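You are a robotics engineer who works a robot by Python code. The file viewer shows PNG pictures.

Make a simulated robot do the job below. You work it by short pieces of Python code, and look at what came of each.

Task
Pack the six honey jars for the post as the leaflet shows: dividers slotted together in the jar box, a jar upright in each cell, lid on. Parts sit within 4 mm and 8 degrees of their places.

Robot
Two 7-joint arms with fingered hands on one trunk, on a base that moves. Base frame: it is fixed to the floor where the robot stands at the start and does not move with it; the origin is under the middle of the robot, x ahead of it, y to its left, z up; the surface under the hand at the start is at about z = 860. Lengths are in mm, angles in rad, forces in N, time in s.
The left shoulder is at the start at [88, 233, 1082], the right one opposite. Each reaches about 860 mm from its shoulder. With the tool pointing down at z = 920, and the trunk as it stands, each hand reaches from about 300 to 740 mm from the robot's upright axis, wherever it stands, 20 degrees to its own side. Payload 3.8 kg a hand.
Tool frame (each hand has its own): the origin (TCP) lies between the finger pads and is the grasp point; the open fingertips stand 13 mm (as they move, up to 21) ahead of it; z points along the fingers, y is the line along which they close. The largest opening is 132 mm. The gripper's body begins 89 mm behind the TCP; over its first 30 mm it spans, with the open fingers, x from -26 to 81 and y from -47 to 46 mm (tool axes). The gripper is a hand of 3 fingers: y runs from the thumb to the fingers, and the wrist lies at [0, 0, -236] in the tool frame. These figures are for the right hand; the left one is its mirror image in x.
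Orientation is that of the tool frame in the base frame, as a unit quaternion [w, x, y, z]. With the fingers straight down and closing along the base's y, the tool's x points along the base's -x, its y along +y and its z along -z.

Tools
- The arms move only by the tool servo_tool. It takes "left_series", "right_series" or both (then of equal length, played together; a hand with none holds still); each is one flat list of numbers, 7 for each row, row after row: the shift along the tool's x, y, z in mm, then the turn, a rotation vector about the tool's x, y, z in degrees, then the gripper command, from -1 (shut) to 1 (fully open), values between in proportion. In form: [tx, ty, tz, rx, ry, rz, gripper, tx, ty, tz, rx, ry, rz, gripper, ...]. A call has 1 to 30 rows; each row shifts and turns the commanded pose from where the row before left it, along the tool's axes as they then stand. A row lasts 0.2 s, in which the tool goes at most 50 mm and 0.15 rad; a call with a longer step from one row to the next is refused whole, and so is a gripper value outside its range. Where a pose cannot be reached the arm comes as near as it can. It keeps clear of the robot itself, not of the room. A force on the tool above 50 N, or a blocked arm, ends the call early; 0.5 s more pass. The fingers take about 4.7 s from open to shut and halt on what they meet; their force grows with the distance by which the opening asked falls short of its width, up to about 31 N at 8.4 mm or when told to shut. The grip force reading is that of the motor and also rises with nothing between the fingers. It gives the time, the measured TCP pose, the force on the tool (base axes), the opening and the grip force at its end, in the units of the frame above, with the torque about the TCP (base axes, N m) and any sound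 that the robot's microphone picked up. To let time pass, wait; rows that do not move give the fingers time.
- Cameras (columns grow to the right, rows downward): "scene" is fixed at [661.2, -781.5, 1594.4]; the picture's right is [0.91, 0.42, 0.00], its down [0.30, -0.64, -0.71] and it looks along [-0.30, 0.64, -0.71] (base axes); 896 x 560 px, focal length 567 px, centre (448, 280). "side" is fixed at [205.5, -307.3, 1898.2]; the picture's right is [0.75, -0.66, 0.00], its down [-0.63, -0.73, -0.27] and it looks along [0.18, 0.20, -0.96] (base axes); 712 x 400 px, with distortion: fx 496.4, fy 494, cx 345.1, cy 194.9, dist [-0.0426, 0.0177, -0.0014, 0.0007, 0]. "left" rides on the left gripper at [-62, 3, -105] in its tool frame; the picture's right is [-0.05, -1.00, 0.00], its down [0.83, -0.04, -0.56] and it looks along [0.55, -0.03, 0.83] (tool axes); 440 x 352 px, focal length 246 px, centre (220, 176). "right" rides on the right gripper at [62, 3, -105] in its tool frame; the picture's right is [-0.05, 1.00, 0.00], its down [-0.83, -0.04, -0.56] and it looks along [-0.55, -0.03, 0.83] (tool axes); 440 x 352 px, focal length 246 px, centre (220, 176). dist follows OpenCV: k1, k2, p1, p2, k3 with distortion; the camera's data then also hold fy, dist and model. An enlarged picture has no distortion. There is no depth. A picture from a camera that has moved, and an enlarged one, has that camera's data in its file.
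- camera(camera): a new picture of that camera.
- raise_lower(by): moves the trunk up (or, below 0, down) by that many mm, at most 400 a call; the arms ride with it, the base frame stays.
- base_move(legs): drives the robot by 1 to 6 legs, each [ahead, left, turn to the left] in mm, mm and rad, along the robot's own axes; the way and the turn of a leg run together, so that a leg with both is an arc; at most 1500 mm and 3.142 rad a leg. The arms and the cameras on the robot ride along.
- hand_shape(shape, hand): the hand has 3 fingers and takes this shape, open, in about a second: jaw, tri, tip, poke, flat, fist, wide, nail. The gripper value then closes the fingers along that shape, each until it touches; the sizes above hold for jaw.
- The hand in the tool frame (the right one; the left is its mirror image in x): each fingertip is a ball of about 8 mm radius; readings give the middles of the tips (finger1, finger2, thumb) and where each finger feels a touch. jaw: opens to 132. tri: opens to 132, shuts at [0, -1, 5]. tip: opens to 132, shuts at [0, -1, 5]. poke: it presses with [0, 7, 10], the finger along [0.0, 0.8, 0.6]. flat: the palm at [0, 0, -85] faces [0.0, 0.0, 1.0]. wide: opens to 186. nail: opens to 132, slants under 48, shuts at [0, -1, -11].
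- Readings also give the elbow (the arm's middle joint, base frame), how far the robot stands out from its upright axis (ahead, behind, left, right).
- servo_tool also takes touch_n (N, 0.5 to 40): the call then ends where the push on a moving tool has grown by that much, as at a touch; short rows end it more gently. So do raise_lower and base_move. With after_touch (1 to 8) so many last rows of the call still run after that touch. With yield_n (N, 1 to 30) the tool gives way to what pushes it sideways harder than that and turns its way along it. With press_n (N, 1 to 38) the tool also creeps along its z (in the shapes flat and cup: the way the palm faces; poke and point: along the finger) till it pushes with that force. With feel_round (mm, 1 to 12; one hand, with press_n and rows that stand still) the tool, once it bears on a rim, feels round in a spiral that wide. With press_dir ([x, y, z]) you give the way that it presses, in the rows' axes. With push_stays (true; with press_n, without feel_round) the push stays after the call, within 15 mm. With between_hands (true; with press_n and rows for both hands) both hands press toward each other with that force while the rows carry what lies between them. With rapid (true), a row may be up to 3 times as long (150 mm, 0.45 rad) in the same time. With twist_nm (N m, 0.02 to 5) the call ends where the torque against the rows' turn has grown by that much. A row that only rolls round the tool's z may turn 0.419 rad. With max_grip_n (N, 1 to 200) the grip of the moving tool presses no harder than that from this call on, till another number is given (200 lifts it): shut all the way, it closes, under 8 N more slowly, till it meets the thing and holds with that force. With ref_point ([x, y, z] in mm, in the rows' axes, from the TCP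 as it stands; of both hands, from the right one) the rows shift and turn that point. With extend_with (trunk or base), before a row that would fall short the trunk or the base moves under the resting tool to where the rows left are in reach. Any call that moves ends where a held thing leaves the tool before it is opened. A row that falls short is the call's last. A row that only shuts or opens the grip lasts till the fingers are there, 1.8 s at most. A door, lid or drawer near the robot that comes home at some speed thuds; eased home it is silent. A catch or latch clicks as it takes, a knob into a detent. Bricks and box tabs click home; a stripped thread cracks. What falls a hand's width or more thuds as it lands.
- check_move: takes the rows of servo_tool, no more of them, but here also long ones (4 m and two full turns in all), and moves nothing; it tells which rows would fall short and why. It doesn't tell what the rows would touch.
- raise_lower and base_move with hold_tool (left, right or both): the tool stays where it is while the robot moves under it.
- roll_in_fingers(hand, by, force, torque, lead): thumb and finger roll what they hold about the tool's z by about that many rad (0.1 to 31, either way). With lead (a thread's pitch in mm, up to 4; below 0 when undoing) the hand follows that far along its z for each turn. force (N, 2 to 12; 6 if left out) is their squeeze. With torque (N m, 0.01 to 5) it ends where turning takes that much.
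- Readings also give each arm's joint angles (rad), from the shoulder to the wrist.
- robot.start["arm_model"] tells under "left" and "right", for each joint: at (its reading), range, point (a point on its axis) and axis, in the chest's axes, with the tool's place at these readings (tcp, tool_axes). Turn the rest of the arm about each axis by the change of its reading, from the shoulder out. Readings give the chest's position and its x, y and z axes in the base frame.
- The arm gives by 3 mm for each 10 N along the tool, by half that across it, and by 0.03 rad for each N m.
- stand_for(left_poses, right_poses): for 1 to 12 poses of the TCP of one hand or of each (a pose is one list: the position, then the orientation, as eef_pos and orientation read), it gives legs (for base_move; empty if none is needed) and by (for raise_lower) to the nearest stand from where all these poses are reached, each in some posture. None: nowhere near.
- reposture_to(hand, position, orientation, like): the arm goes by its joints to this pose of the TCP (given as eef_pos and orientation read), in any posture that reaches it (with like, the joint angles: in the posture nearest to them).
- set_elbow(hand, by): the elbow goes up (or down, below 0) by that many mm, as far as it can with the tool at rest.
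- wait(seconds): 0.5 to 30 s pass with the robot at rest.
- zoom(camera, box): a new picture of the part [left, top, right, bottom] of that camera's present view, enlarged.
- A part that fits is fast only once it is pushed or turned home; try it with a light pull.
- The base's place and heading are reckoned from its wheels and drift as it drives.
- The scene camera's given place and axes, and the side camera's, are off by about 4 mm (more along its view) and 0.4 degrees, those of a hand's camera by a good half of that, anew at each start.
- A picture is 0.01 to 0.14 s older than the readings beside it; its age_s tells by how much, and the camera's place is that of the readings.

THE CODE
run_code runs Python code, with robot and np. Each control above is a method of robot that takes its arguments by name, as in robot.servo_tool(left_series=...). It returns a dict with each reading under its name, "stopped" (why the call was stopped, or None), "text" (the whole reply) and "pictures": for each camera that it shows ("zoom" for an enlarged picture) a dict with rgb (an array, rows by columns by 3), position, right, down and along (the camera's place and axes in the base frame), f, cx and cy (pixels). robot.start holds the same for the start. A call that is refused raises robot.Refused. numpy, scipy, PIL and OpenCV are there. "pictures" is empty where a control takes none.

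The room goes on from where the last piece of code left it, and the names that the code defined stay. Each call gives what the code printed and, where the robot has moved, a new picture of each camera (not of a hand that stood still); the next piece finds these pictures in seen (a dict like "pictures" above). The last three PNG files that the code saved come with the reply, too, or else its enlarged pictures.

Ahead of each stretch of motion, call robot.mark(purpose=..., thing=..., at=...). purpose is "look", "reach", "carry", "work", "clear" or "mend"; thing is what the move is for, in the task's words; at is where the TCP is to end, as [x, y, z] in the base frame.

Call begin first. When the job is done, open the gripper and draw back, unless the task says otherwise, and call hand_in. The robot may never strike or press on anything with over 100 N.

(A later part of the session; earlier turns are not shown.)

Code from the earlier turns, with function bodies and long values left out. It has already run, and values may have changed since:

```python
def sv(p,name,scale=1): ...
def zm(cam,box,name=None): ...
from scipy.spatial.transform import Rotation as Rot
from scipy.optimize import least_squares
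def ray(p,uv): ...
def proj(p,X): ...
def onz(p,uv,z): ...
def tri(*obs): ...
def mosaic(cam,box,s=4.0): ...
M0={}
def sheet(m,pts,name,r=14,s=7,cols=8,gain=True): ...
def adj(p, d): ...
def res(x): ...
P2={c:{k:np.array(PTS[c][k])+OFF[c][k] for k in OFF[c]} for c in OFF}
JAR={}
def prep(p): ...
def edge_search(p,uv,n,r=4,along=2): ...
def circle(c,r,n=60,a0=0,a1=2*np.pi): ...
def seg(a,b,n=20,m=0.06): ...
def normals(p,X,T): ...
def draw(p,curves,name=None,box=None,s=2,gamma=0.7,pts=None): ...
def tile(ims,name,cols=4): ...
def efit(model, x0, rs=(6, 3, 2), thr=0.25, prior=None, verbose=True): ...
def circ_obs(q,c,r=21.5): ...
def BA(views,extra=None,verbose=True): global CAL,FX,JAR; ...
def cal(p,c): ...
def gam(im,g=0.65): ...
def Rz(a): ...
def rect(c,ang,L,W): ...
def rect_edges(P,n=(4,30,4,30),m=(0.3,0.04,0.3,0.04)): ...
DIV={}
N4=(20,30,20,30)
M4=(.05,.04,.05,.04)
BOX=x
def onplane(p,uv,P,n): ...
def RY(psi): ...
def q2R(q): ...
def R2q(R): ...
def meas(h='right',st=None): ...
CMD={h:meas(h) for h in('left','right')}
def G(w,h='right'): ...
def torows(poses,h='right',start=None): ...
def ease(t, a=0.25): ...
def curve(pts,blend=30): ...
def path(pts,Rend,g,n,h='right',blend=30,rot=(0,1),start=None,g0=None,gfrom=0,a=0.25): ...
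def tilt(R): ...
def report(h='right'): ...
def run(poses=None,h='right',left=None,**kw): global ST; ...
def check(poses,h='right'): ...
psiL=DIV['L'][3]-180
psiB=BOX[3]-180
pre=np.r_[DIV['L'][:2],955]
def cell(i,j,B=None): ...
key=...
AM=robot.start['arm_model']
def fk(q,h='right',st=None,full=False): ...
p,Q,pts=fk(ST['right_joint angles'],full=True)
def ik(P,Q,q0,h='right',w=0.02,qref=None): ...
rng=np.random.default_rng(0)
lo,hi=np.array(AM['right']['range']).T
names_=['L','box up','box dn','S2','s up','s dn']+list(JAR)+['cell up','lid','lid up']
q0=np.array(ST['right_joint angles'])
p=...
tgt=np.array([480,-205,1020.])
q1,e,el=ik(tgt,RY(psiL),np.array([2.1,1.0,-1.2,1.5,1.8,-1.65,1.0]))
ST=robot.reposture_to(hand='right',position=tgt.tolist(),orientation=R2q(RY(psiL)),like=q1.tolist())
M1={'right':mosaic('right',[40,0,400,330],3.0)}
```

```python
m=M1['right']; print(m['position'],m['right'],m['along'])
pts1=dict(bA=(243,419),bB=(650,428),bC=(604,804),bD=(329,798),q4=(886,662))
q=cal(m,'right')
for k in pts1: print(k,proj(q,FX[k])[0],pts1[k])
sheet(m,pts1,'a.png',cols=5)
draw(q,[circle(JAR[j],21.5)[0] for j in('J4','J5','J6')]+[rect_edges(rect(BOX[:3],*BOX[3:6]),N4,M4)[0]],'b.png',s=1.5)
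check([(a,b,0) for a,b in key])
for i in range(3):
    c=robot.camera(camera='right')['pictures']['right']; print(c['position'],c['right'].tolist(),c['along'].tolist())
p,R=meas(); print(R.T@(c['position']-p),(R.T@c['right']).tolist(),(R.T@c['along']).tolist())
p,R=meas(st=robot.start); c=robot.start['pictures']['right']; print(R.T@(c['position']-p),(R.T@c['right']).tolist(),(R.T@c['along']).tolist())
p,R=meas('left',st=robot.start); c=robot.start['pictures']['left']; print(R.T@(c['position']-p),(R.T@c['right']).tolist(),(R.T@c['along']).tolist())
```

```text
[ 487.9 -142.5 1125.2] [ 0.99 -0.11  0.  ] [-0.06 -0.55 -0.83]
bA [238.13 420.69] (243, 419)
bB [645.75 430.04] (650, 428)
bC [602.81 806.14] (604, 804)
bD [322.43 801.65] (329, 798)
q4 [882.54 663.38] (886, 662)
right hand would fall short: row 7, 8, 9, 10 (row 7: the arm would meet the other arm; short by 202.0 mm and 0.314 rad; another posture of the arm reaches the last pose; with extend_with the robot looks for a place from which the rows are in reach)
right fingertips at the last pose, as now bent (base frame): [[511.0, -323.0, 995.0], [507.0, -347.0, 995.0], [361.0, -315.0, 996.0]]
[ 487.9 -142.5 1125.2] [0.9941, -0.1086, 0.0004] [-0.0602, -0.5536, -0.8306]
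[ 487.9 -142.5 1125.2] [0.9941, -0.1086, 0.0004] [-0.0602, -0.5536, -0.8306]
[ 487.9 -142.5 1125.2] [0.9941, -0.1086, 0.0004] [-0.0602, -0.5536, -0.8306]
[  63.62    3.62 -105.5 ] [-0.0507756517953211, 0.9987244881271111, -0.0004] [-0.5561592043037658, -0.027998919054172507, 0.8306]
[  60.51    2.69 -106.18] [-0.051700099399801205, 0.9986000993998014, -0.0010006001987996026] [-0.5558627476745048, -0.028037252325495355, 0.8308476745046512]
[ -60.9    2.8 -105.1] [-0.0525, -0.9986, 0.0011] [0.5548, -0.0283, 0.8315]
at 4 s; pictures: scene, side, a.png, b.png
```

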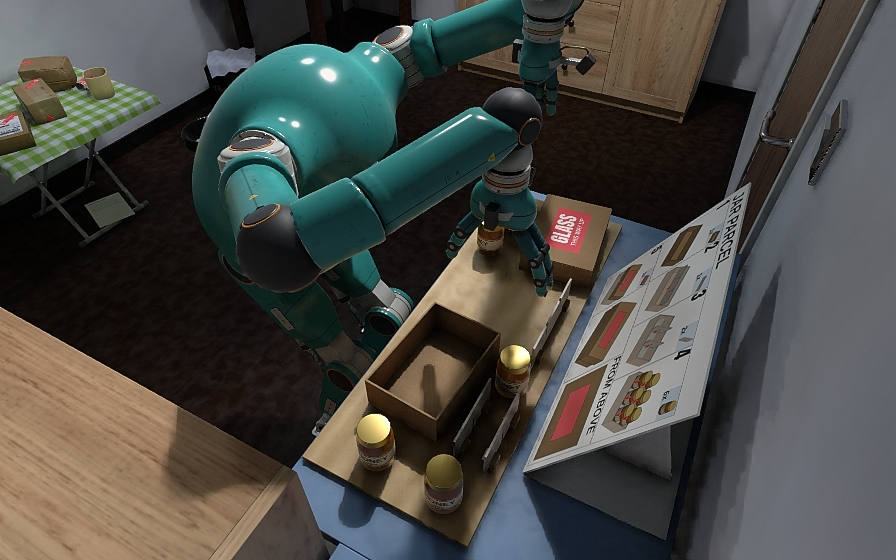

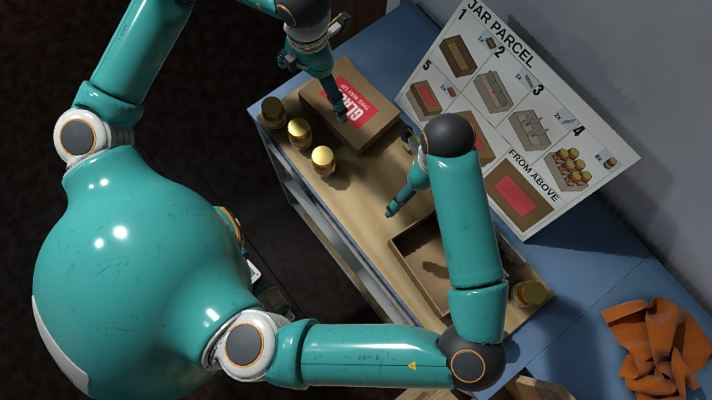

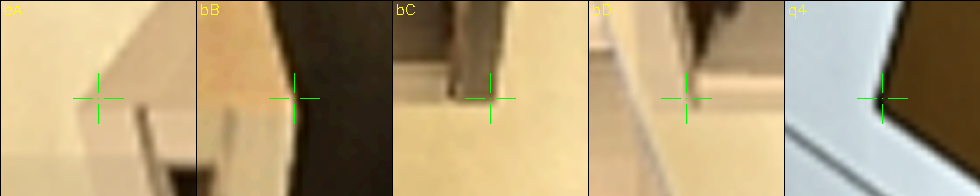

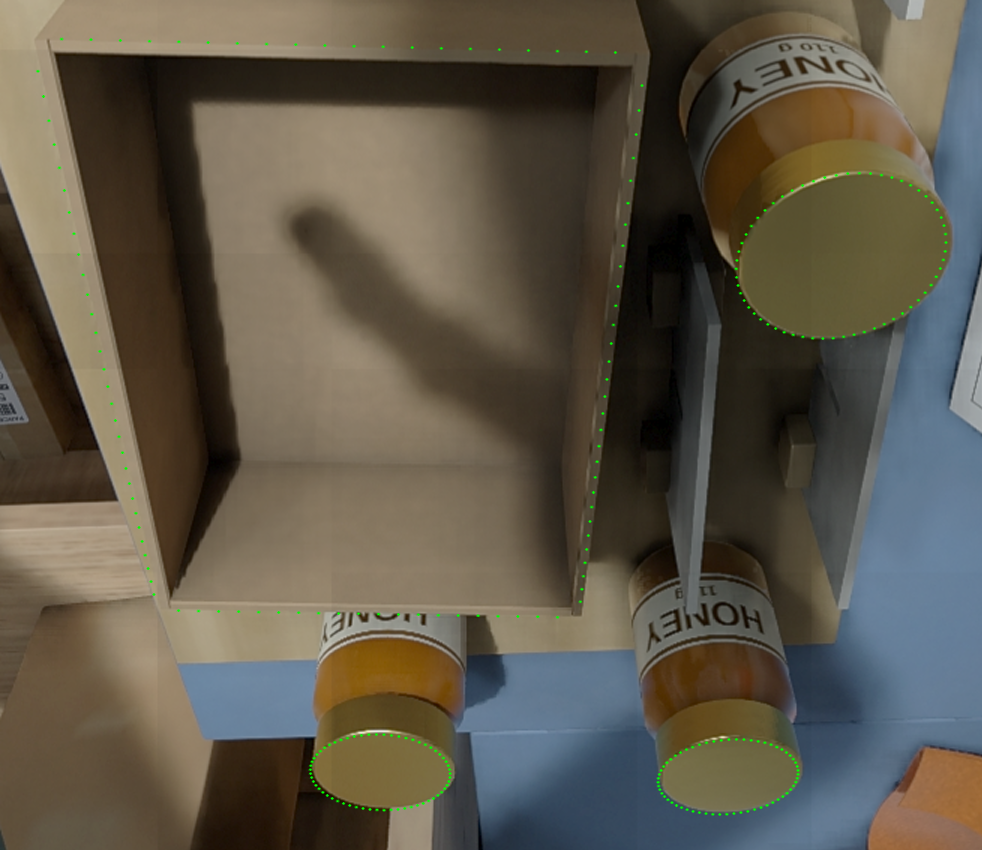

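```python
def ortho(R):
    U,_,Vt=np.linalg.svd(R); return U@Vt
def nominal(h):
    s=1 if h=='right' else -1
    r=np.array([-0.0517,0.9986*s,0]); a=np.array([-0.5555*s,-0.0283,0.831]); return np.array([62.*s,3.2,-105]),ortho(np.stack([r,np.cross(a,r),a],1))
def fromtcp(m,h='right',st=None,pose=None):
    p,R=pose or meas(h,st); t,Rc=nominal(h); q=dict(m); q['position']=p+R@t; q['right'],q['down'],q['along']=(R@Rc).T; q['rep']=m['position']; q['tcp']=(p,R); return q
def box_edges(B=None,inner=True):
    B=BOX if B is None else B
    o=[rect_edges(rect(B[:3],B[3],B[4],B[5]),N4,M4)]
    if inner: o.append(rect_edges(rect(B[:3],B[3],B[6],B[7]),N4,M4))
    return o
def div_edges(x): return rect_edges(rect(x[:3],*x[3:]))
def pnp(m,edges,d0,rs=(8,4,2,2),thr=0.25):
    prep(m); X=np.vstack([e[0] for e in edges]); T=np.vstack([e[1] for e in edges])
    return efit(lambda d:[(adj(m,d),X,T)],d0,rs=rs,thr=thr,prior=lambda d:(d-d0)/np.array([3,3,3,.5,.5,.5])*0.3)
t0=fromtcp(M0['right'],st=robot.start); t1=fromtcp(M1['right'])
P1=dict(bA=(239.6,420),bB=(650.3,429.2),bC=(604.5,804.5),bD=(327.5,799.3),q4=(885.2,663.4))
d1=least_squares(lambda d:np.r_[(proj(adj(t1,d),[FX[k] for k in P1])-np.array(list(P1.values()))).ravel(),d/np.array([3,3,3,.5,.5,.5])*.3],np.zeros(6)).x
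ks=list(P2['right']); d0=least_squares(lambda d:(proj(adj(t0,d),[FX[k] for k in ks])-np.array([P2['right'][k] for k in ks])).ravel(),np.zeros(6)).x
print(d0,d1)
d1=pnp(t1,box_edges()+[circle(JAR[j],21.5) for j in('J4','J5','J6')]+[div_edges(DIV[k]) for k in('L','S1')],d1,rs=(2,2,2)); print(d1)
for t,d in((t0,d0),(t1,d1)):
    R=t['tcp'][1]; print('in tool axes: pnp-tcp based',R.T@(adj(t,d)['position']-t['position']),'pnp-reported',R.T@(adj(t,d)['position']-t['rep']))
```

```text
[-1.49  1.91 -0.61 -0.15  0.03 -0.06] [-0.85 -2.39 -1.08 -0.55 -0.18 -0.21]
  n 472 median px 0.24
[-0.89 -1.83 -1.51 -0.39 -0.13 -0.17]
in tool axes: pnp-tcp based [-1.17 -1.55 -1.57] pnp-reported [ 0.32 -1.04 -0.38]
in tool axes: pnp-tcp based [ 2.4  -0.77 -0.24] pnp-reported [ 0.78 -1.18  0.26]
at 4 s; pictures: none, as the robot has not moved
```

```python
LOG=[(robot.start,adj(t0,d0),None),(ST,adj(t1,d1),CMD['right'])]
pre=np.r_[DIV['L'][:2],946]
P=path([pre+[0,0,55],pre],RY(psiL),G(20),18,blend=[(80,40)]); check(P)
run(P)
def snap(box=[40,0,400,340],s=3.0,h='right'): return fromtcp(mosaic(h,box,s),h)
t2=snap(); sv(gam(t2['rgb'],0.8),'a.png')
s2=cal(mosaic('scene',[505,195,620,350],6),'scene'); sv(gam(s2['rgb']),'b.png')
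```

```text
every row is in reach
right fingertips at the last pose, as now bent (base frame): [[641.0, -153.0, 941.0], [640.0, -177.0, 941.0], [492.0, -157.0, 942.0]]
t 7.7 stopped None | pos [ 566.9 -160.8  946.6] yaw/lean [-93.    -0.08  -0.08] | err [0.44 0.07 0.6 ] [ 0.06 -0.08 -0.08]
   F [0.1, -0.4, 0.1] T [-0.02, 0.03, -0.01] w 20.7 gf 0.0 tips [[12.4, 17.6, 4.7], [-12.3, 16.6, 5.1], [-0.1, -19.3, 4.8]]
   q [2.124, 1.049, -1.332, 1.503, 1.784, -1.662, 0.993] chest [42.1, 0.1, 1068.5] [2.1, 5.9, 0.001] {"right joints allow a turn about the tool's z of": [2.094, -4.014]}
at 8 s; pictures: scene, right, side, a.png, b.png
```

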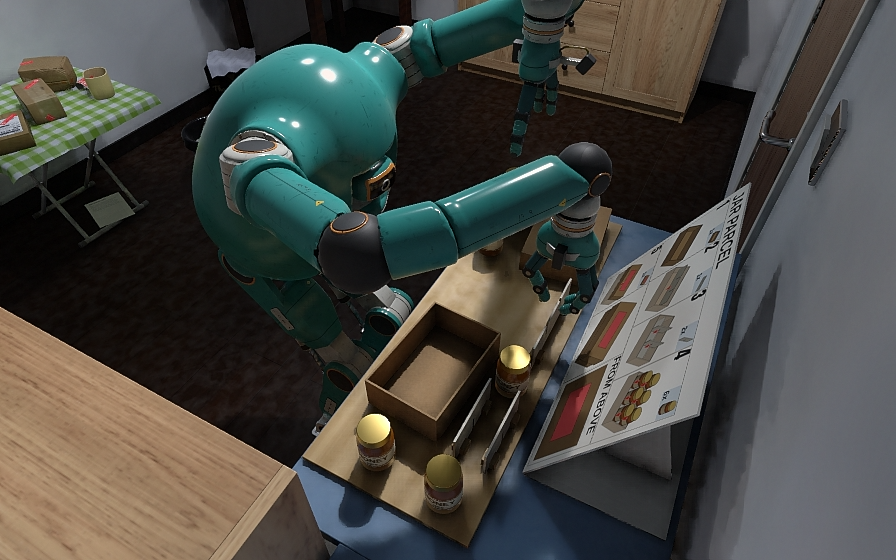

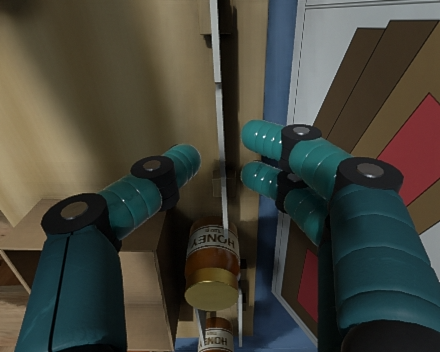

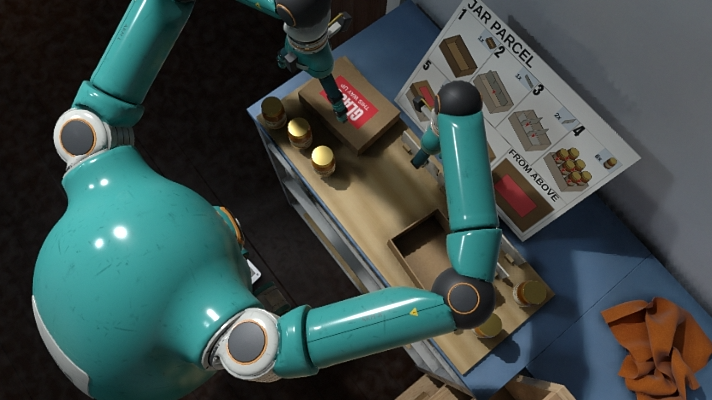

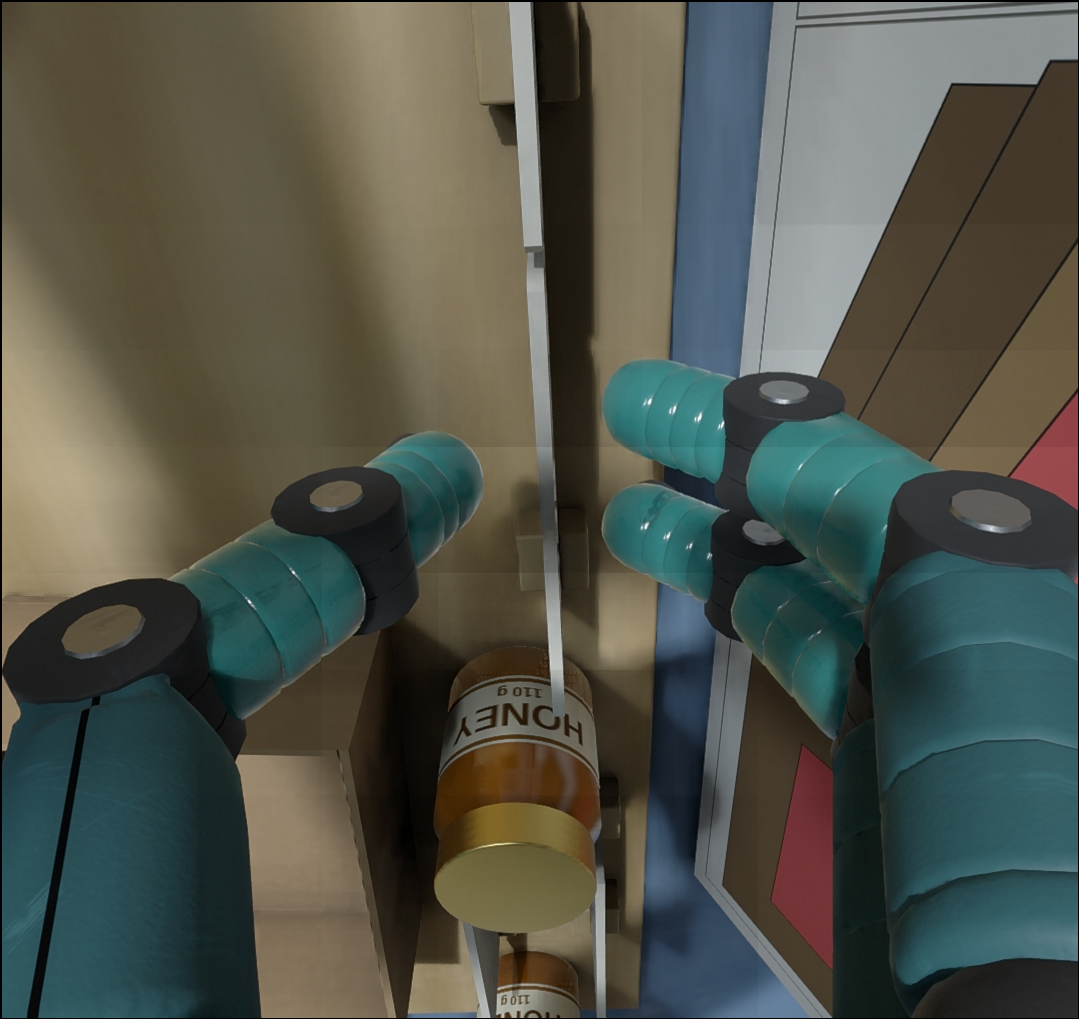

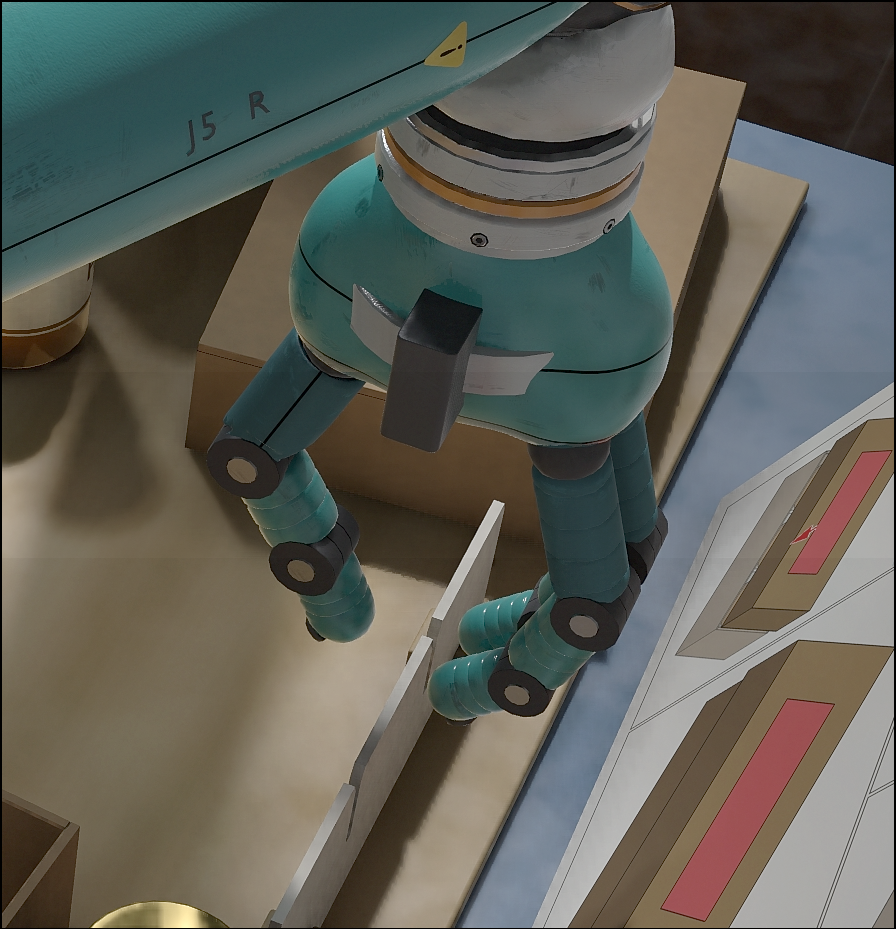

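```python
def Lside(x,sgn=-1):
    pass
xL=DIV['L']; RL=Rz(xL[3])
def loc(x,p): return x[:3]+Rz(x[3])@np.array(p,float)
E=[seg(loc(xL,[a,s*1.55,0]),loc(xL,[b,s*1.55,0]),15) for s in(1,-1) for a,b in((-84,-35),(-25,25),(35,65))]
E+=[seg(loc(xL,[a,-1.5,0]),loc(xL,[a,1.5,0]),3,.3) for a in(-85,33.4)]
E+=[circle(JAR['J4'],21.5)]
E+=[seg(FX['q4'],FX['q1'],15),seg(FX['r4'],FX['r1'],10),seg(FX['r4'],FX['r4']*.5+FX['r3']*.5,8),seg(FX['q4'],FX['q4']*.5+FX['q3']*.5,8),seg(FX['t1'],FX['t1']*.7+FX['t4']*.3,8)]
E+=[seg(loc(BOX,[BOX[4]/2,-60,0]),loc(BOX,[BOX[4]/2,-30,0]),10),seg(loc(BOX,[90,-BOX[5]/2,0]),loc(BOX,[-80,-BOX[5]/2,0]),20)]
d2=pnp(t2,E,np.array([-1.2,0,-1,-.27,-.05,-.12]),rs=(14,8,4,2)); print(d2); c2=adj(t2,d2)
p,R=meas(); print('pnp-tcp based',R.T@(c2['position']-t2['position']),'pnp-reported',R.T@(c2['position']-t2['rep']))
def sphere_outline(cam,c,r,n=40,a0=0,a1=2*np.pi):
    v=c-cam['position']; D=np.linalg.norm(v); v/=D; e1=cam['right']-v*(cam['right']@v); e1/=np.linalg.norm(e1); e2=np.cross(v,e1)
    a=np.linspace(a0,a1,n,endpoint=False)[:,None]; rr=r/np.sqrt(1-(r/D)**2)
    return c+rr*(np.cos(a)*e1+np.sin(a)*e2),-np.sin(a)*e1+np.cos(a)*e2
tips=[p+R@np.array(t) for t in ST['right_fingertips']]
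rad=np.radians
arcs=[((rad(110),rad(280)),(rad(140),rad(250))),((rad(120),rad(250)),(rad(110),rad(250))),((rad(-110),rad(40)),(rad(-20),rad(110)))]
fit=[]
for t,(a,b) in zip(tips,arcs):
    x=efit(lambda x:[(c2,*sphere_outline(c2,x[:3].copy(),x[3],25,*a)),(s2,*sphere_outline(s2,x[:3].copy(),x[3],25,*b))],np.r_[t,8.],rs=(9,5,3,2)); fit.append(x)
    print('tip in tool',R.T@(x[:3]-p),x[3],'rel divider',RL.T@(x[:3]-xL[:3]))
draw(c2,[e[0] for e in E]+[sphere_outline(c2,x[:3].copy(),x[3])[0] for x in fit],'a.png',s=1,box=[0,0,1080,1020])
draw(s2,[sphere_outline(s2,x[:3].copy(),x[3])[0] for x in fit],'b.png',s=2)
for nm,uv,x0 in(('th dist',(336,495),0),('th mid',(103,630),0),('f1 dist',(783,392),12),('f1 mid',(990,511),12)):
    print(nm,[R.T@(onplane(c2,uv,p+R[:,0]*(x0+hw),R[:,0])-p) for hw in(9,11,13)])
for nm,uv,x0 in(('th dist',(299,571),0),('th mid',(241,469),0),('f2 dist',(516,694),-12),('f2 mid',(583,626),-12)):
    print(nm,[R.T@(onplane(s2,uv,p+R[:,0]*(x0-hw),R[:,0])-p) for hw in(9,11,13)])
LOG.append((ST,c2,CMD['right']))
```

```text
n 219 median px 0.3
[-0.24 -1.95 -0.4  -0.3  -0.32 -0.11]
pnp-tcp based [ 1.85 -0.15  0.75] pnp-reported [ 2.17 -1.77  1.43]
  n 50 median px 0.69
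tip in tool [12.72 17.33  5.01] 7.553646728550193 rel divider [ 12.82 -17.76  22.71]
  n 50 median px 0.28
tip in tool [-10.68  16.96   5.01] 7.456469923091726 rel divider [-10.58 -17.42  22.73]
  n 50 median px 0.28
tip in tool [  1.12 -19.33   3.74] 8.532128893510817 rel divider [ 1.19 18.89 23.93]
th dist [array([  9.  , -30.23, -12.29]), array([ 11.  , -29.02, -15.64]), array([ 13.  , -27.8 , -18.99])]
th mid [array([  9.  , -50.81, -40.43]), array([ 11.  , -48.84, -42.76]), array([ 13.  , -46.88, -45.09])]
f1 dist [array([ 21.  ,  33.52, -10.11]), array([ 23. ,  32.1, -14.5]), array([ 25.  ,  30.68, -18.9 ])]
f1 mid [array([ 21.  ,  46.09, -41.1 ]), array([ 23.  ,  44.08, -44.05]), array([ 25.  ,  42.07, -47.  ])]
th dist [array([ -9.  , -29.6 , -15.32]), array([-11.  , -29.07, -17.41]), array([-13.  , -28.55, -19.5 ])]
th mid [array([ -9.  , -48.84, -43.43]), array([-11.  , -48.25, -45.43]), array([-13.  , -47.66, -47.42])]
f2 dist [array([-21.  ,  33.61, -12.51]), array([-23.  ,  33.94, -14.65]), array([-25.  ,  34.26, -16.79])]
f2 mid [array([-21.  ,  45.47, -43.47]), array([-23.  ,  45.75, -45.5 ]), array([-25.  ,  46.03, -47.54])]
at 8 s; pictures: a.png, b.png
```

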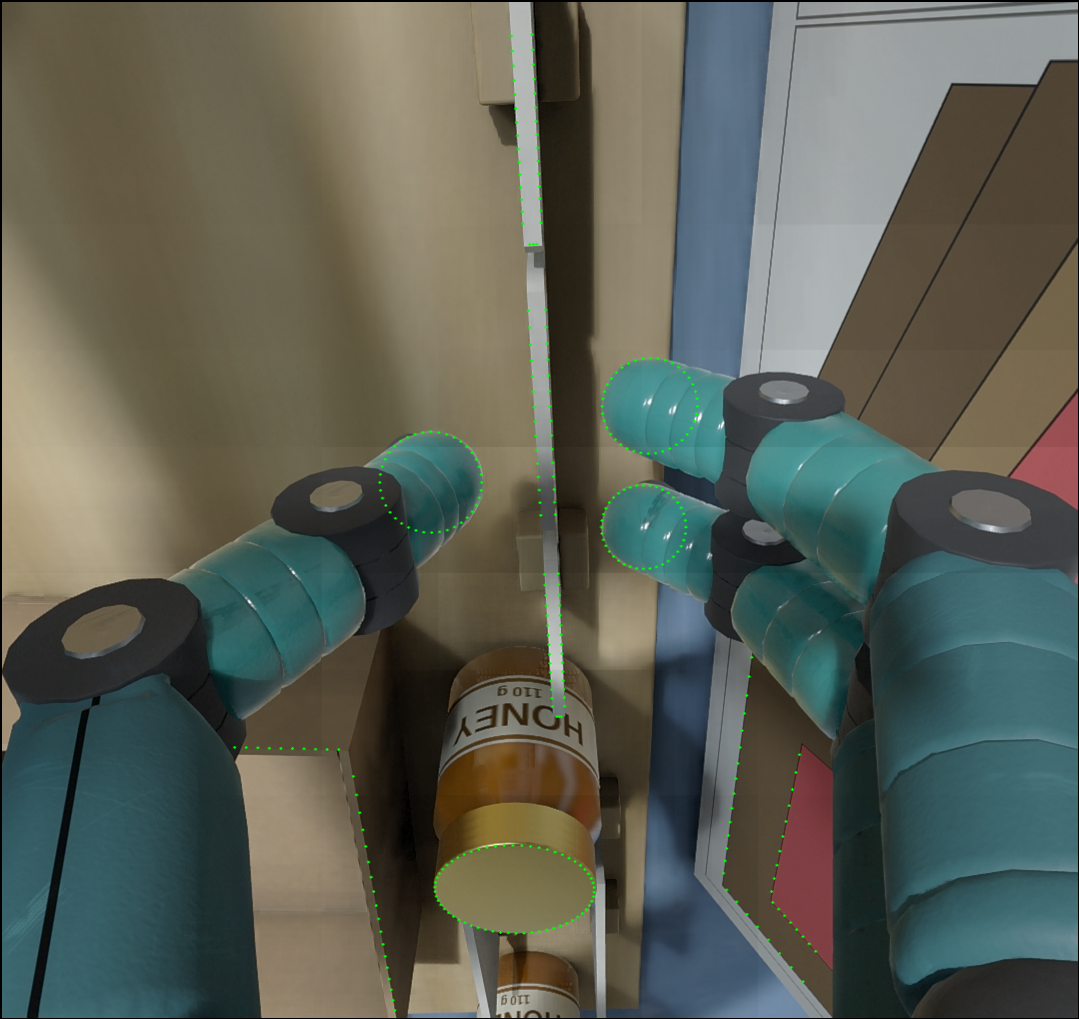

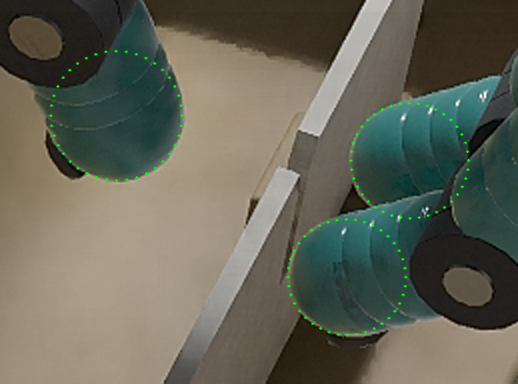

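```python
gp=np.r_[DIV['L'][:2]-RL[:2,0]*1.0,911.5]
P=path([gp],RY(psiL),G(13),4)+[(gp,RY(psiL),-1)]
run(P,max_grip_n=15); print(ST['text'])
t3=snap(); sv(gam(t3['rgb'],0.8),'a.png')
s3=cal(mosaic('scene',[505,215,620,370],6),'scene'); sv(gam(s3['rgb']),'b.png')
```

```text
t 9.9 stopped None | pos [ 566.8 -159.5  911.7] yaw/lean [-93.16  -0.08  -0.08] | err [0.39 2.37 0.2 ] [-0.11 -0.08 -0.08]
   F [-0.2, -0.8, 0.2] T [-0.05, 0.02, -0.02] w 0.0 gf 15.5 tips [[12.4, 6.7, 5.0], [-12.1, 7.1, 4.8], [0.9, -7.4, 3.5]]
   q [2.065, 1.047, -1.342, 1.534, 1.744, -1.606, 1.007] chest [42.2, 0.1, 1068.5] [2.1, 5.9, 0.001] {'right_touch': [[12.1, 1.2, 5.3], [-12.0, 0.9, 5.0], [0.1, -2.5, 4.4]], "right joints allow a turn about the tool's z of": [1.92, -4.014]}
time: 9.9
left_eef_pos: [436.9, 43.2, 1107.6]
left_orientation: [0.0, 0.0, 1.0, 0.0]
left_force: [0.1, -0.3, 0.0]
left_torque: [0.0, 0.0, 0.0]
left_grip_width: 131.7
left_gripper_force: 0.0
left_shape: jaw
left_fingertips: [[-11.5, 74.6, 4.1], [12.7, 73.6, 4.4], [-0.4, -74.7, 4.9]]
left_joint angles: [2.347, 0.829, -1.002, 1.593, -1.15, 1.997, -0.126]
left_elbow: [377.7, 302.5, 1208.0]
right_eef_pos: [566.8, -159.5, 911.7]
right_orientation: [0.001, 0.726, 0.687, 0.0]
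right_force: [-0.2, -0.8, 0.2]
right_torque: [-0.05, 0.02, -0.02]
right_grip_width: 0.0
right_gripper_force: 15.5
right_shape: jaw
right_fingertips: [[12.4, 6.7, 5.0], [-12.1, 7.1, 4.8], [0.9, -7.4, 3.5]]
right_touch: [[12.1, 1.2, 5.3], [-12.0, 0.9, 5.0], [0.1, -2.5, 4.4]]
right_joint angles: [2.065, 1.047, -1.342, 1.534, 1.744, -1.606, 1.007]
right_elbow: [368.6, -384.6, 1132.2]
right joints allow a turn about the tool's z of: [1.92, -4.014]
trunk travel left (down, up): [-369.0, 113.0]
robot x, y, heading: [2.1, 5.9, 0.001]
stands out: [617.0, 280.0, 374.0, 455.0]
chest position: [42.2, 0.1, 1068.5]
chest axes: [[0.8875, 0.0, -0.4608], [0.0, 1.0, 0.0], [0.4608, 0.0, 0.8875]]
at 10 s; pictures: scene, right, side, a.png, b.png
```

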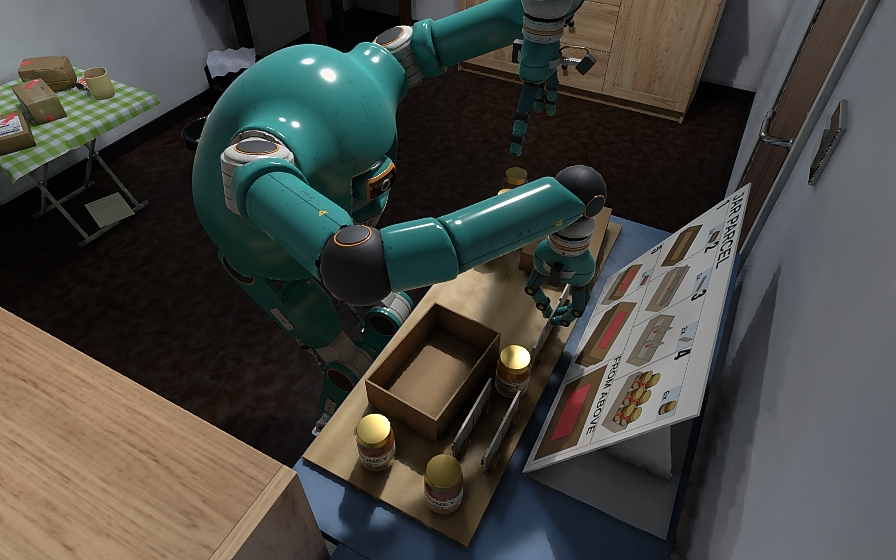

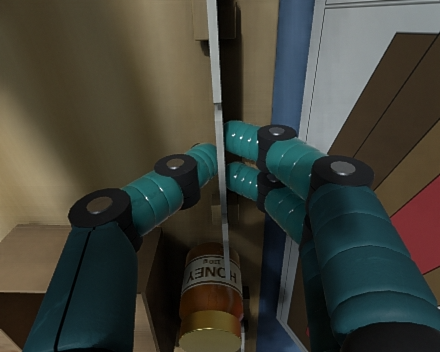

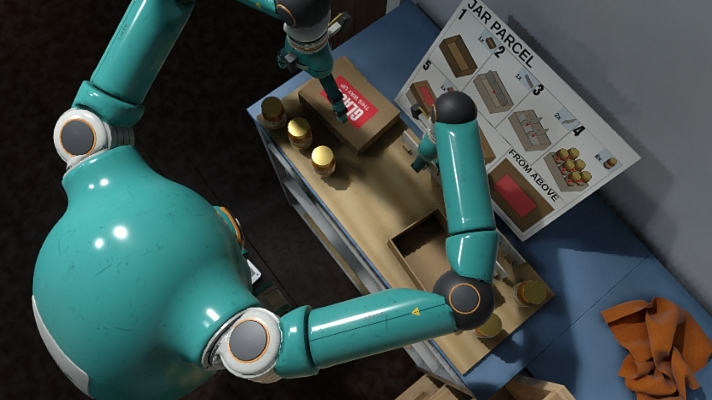

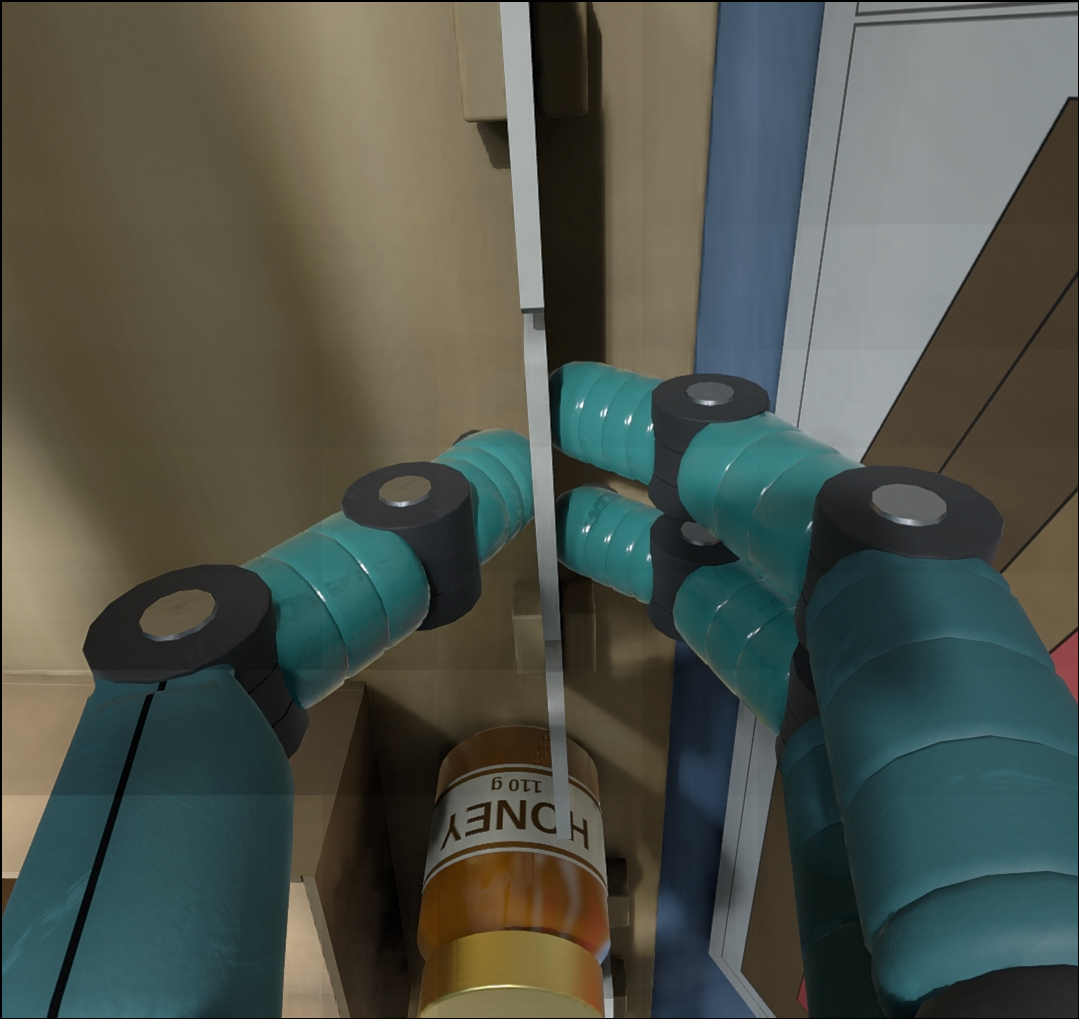

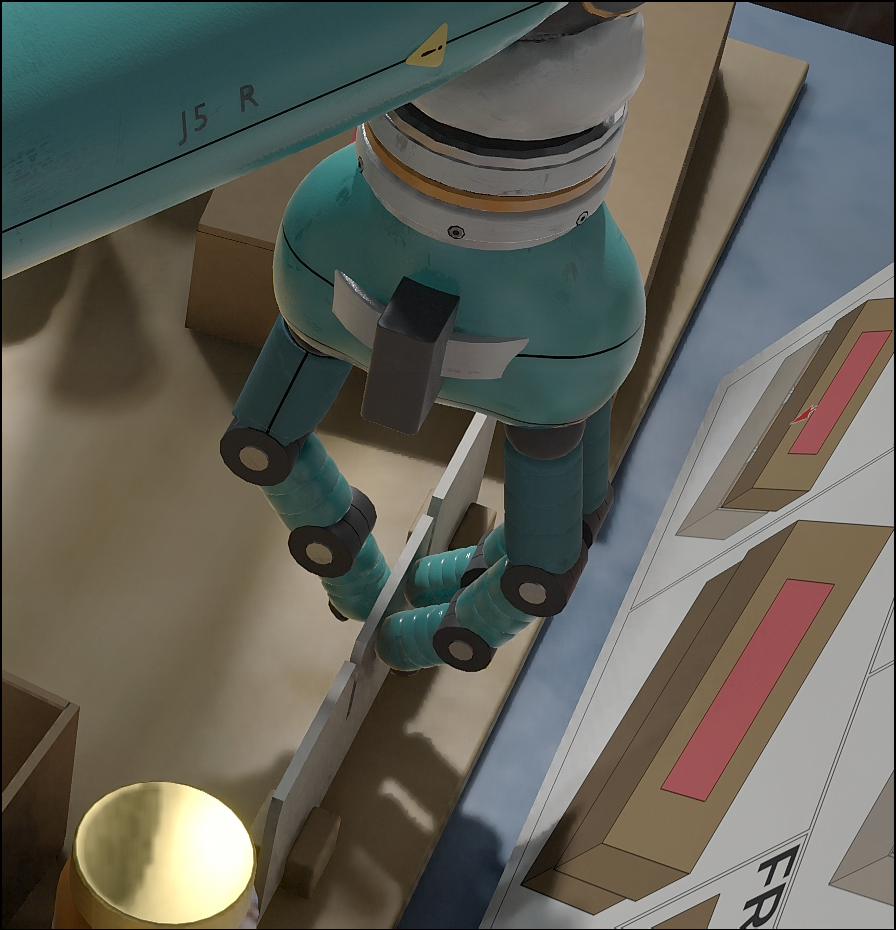

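```python
E=[seg(loc(xL,[a,s*1.55,0]),loc(xL,[b,s*1.55,0]),15) for s in(1,-1) for a,b in((-84,-35),(-25,25),(35,65))]
E+=[seg(loc(xL,[a,-1.5,0]),loc(xL,[a,1.5,0]),3,.3) for a in(-85,33.4)]
E+=[circle(JAR['J4'],21.5)]
E+=[seg(FX['q4'],FX['q1']*.4+FX['q4']*.6,15),seg(FX['q4'],FX['q4']*.7+FX['q3']*.3,8)]
E+=[seg(loc(BOX,[90,-BOX[5]/2,0]),loc(BOX,[0,-BOX[5]/2,0]),20)]
d3=pnp(t3,E,d2,rs=(14,8,4,2)); print(d3); c3=adj(t3,d3); LOG.append((ST,c3,CMD['right']))
p,R=meas(); print('pnp-tcp based',R.T@(c3['position']-t3['position']),'pnp-reported',R.T@(c3['position']-t3['rep']),'moved',c3['position']-c2['position'])
for nm,uv,x0 in(('th dist',(404,490),0),('th mid',(177,614),0),('f1 dist',(709,393),12),('f1 mid',(909,504),12)):
    print(nm,R.T@(onplane(c3,uv,p+R[:,0]*(x0+10),R[:,0])-p))
for nm,uv,x0 in(('th dist',(318,552),0),('th mid',(254,457),0),('f2 dist',(461,649),-12),('f2 mid',(532,592),-12)):
    print(nm,R.T@(onplane(s3,uv,p+R[:,0]*(x0-9),R[:,0])-p))
above=np.r_[BOX[:2],976]
robot.mark(purpose='carry',thing='long divider',at=[float(BOX[0]),float(BOX[1]),915])
P=path([np.r_[gp[:2],1012],np.r_[BOX[:2],1012],above],RY(psiB+10),-1,16,blend=[(60,50),(60,30)],rot=(0.25,0.9)); check(P)
run(P)
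t4=snap(); sv(gam(t4['rgb'],0.8),'a.png')
s4=cal(mosaic('scene',[355,270,510,445],6),'scene'); sv(gam(s4['rgb']),'b.png')
e4=cal(mosaic('side',[380,195,500,320],6),'side'); sv(gam(e4['rgb']),'c.png')
```

```text
n 145 median px 0.19
[-1.21  0.15  2.03 -0.71  0.15  0.12]
pnp-tcp based [-1.19 -1.27  1.6 ] pnp-reported [ 0.89 -3.22  3.48] moved [ -1.21  -1.7  -35.75]
th dist [ 10.   -18.62 -19.02]
th mid [ 10.   -39.78 -42.74]
f1 dist [ 22.    21.03 -19.26]
f1 mid [ 22.    34.49 -45.68]
th dist [ -9.   -20.16 -14.8 ]
th mid [ -9.   -41.37 -40.82]
f2 dist [-21.    24.46 -12.14]
f2 mid [-21.    38.61 -41.9 ]
every row is in reach
right fingertips at the last pose, as now bent (base frame): [[442.0, -313.0, 971.0], [443.0, -337.0, 971.0], [428.0, -325.0, 973.0]]
t 13.5 stopped None | pos [ 434.2 -325.   976.4] yaw/lean [-87.73   0.24   0.09] | err [-1.57  0.12  0.4 ] [-0.04  0.24  0.09]
   F [-0.3, 0.4, -0.6] T [0.01, -0.02, 0.0] w 0.0 gf 15.2 tips [[12.4, 6.7, 5.0], [-12.1, 7.1, 4.8], [0.9, -7.4, 3.5]]
   q [2.063, 1.702, -1.255, 2.011, 1.925, -1.689, 0.771] chest [43.0, -0.7, 1068.4] [2.1, 5.9, 0.001] {'right_touch': [[10.9, 1.5, 5.4], [-12.4, 0.4, 3.7], [0.1, -2.2, 3.2]], "right joints allow a turn about the tool's z of": [2.269, -3.665]}
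at 13 s; pictures: scene, right, side, a.png, b.png, c.png
```

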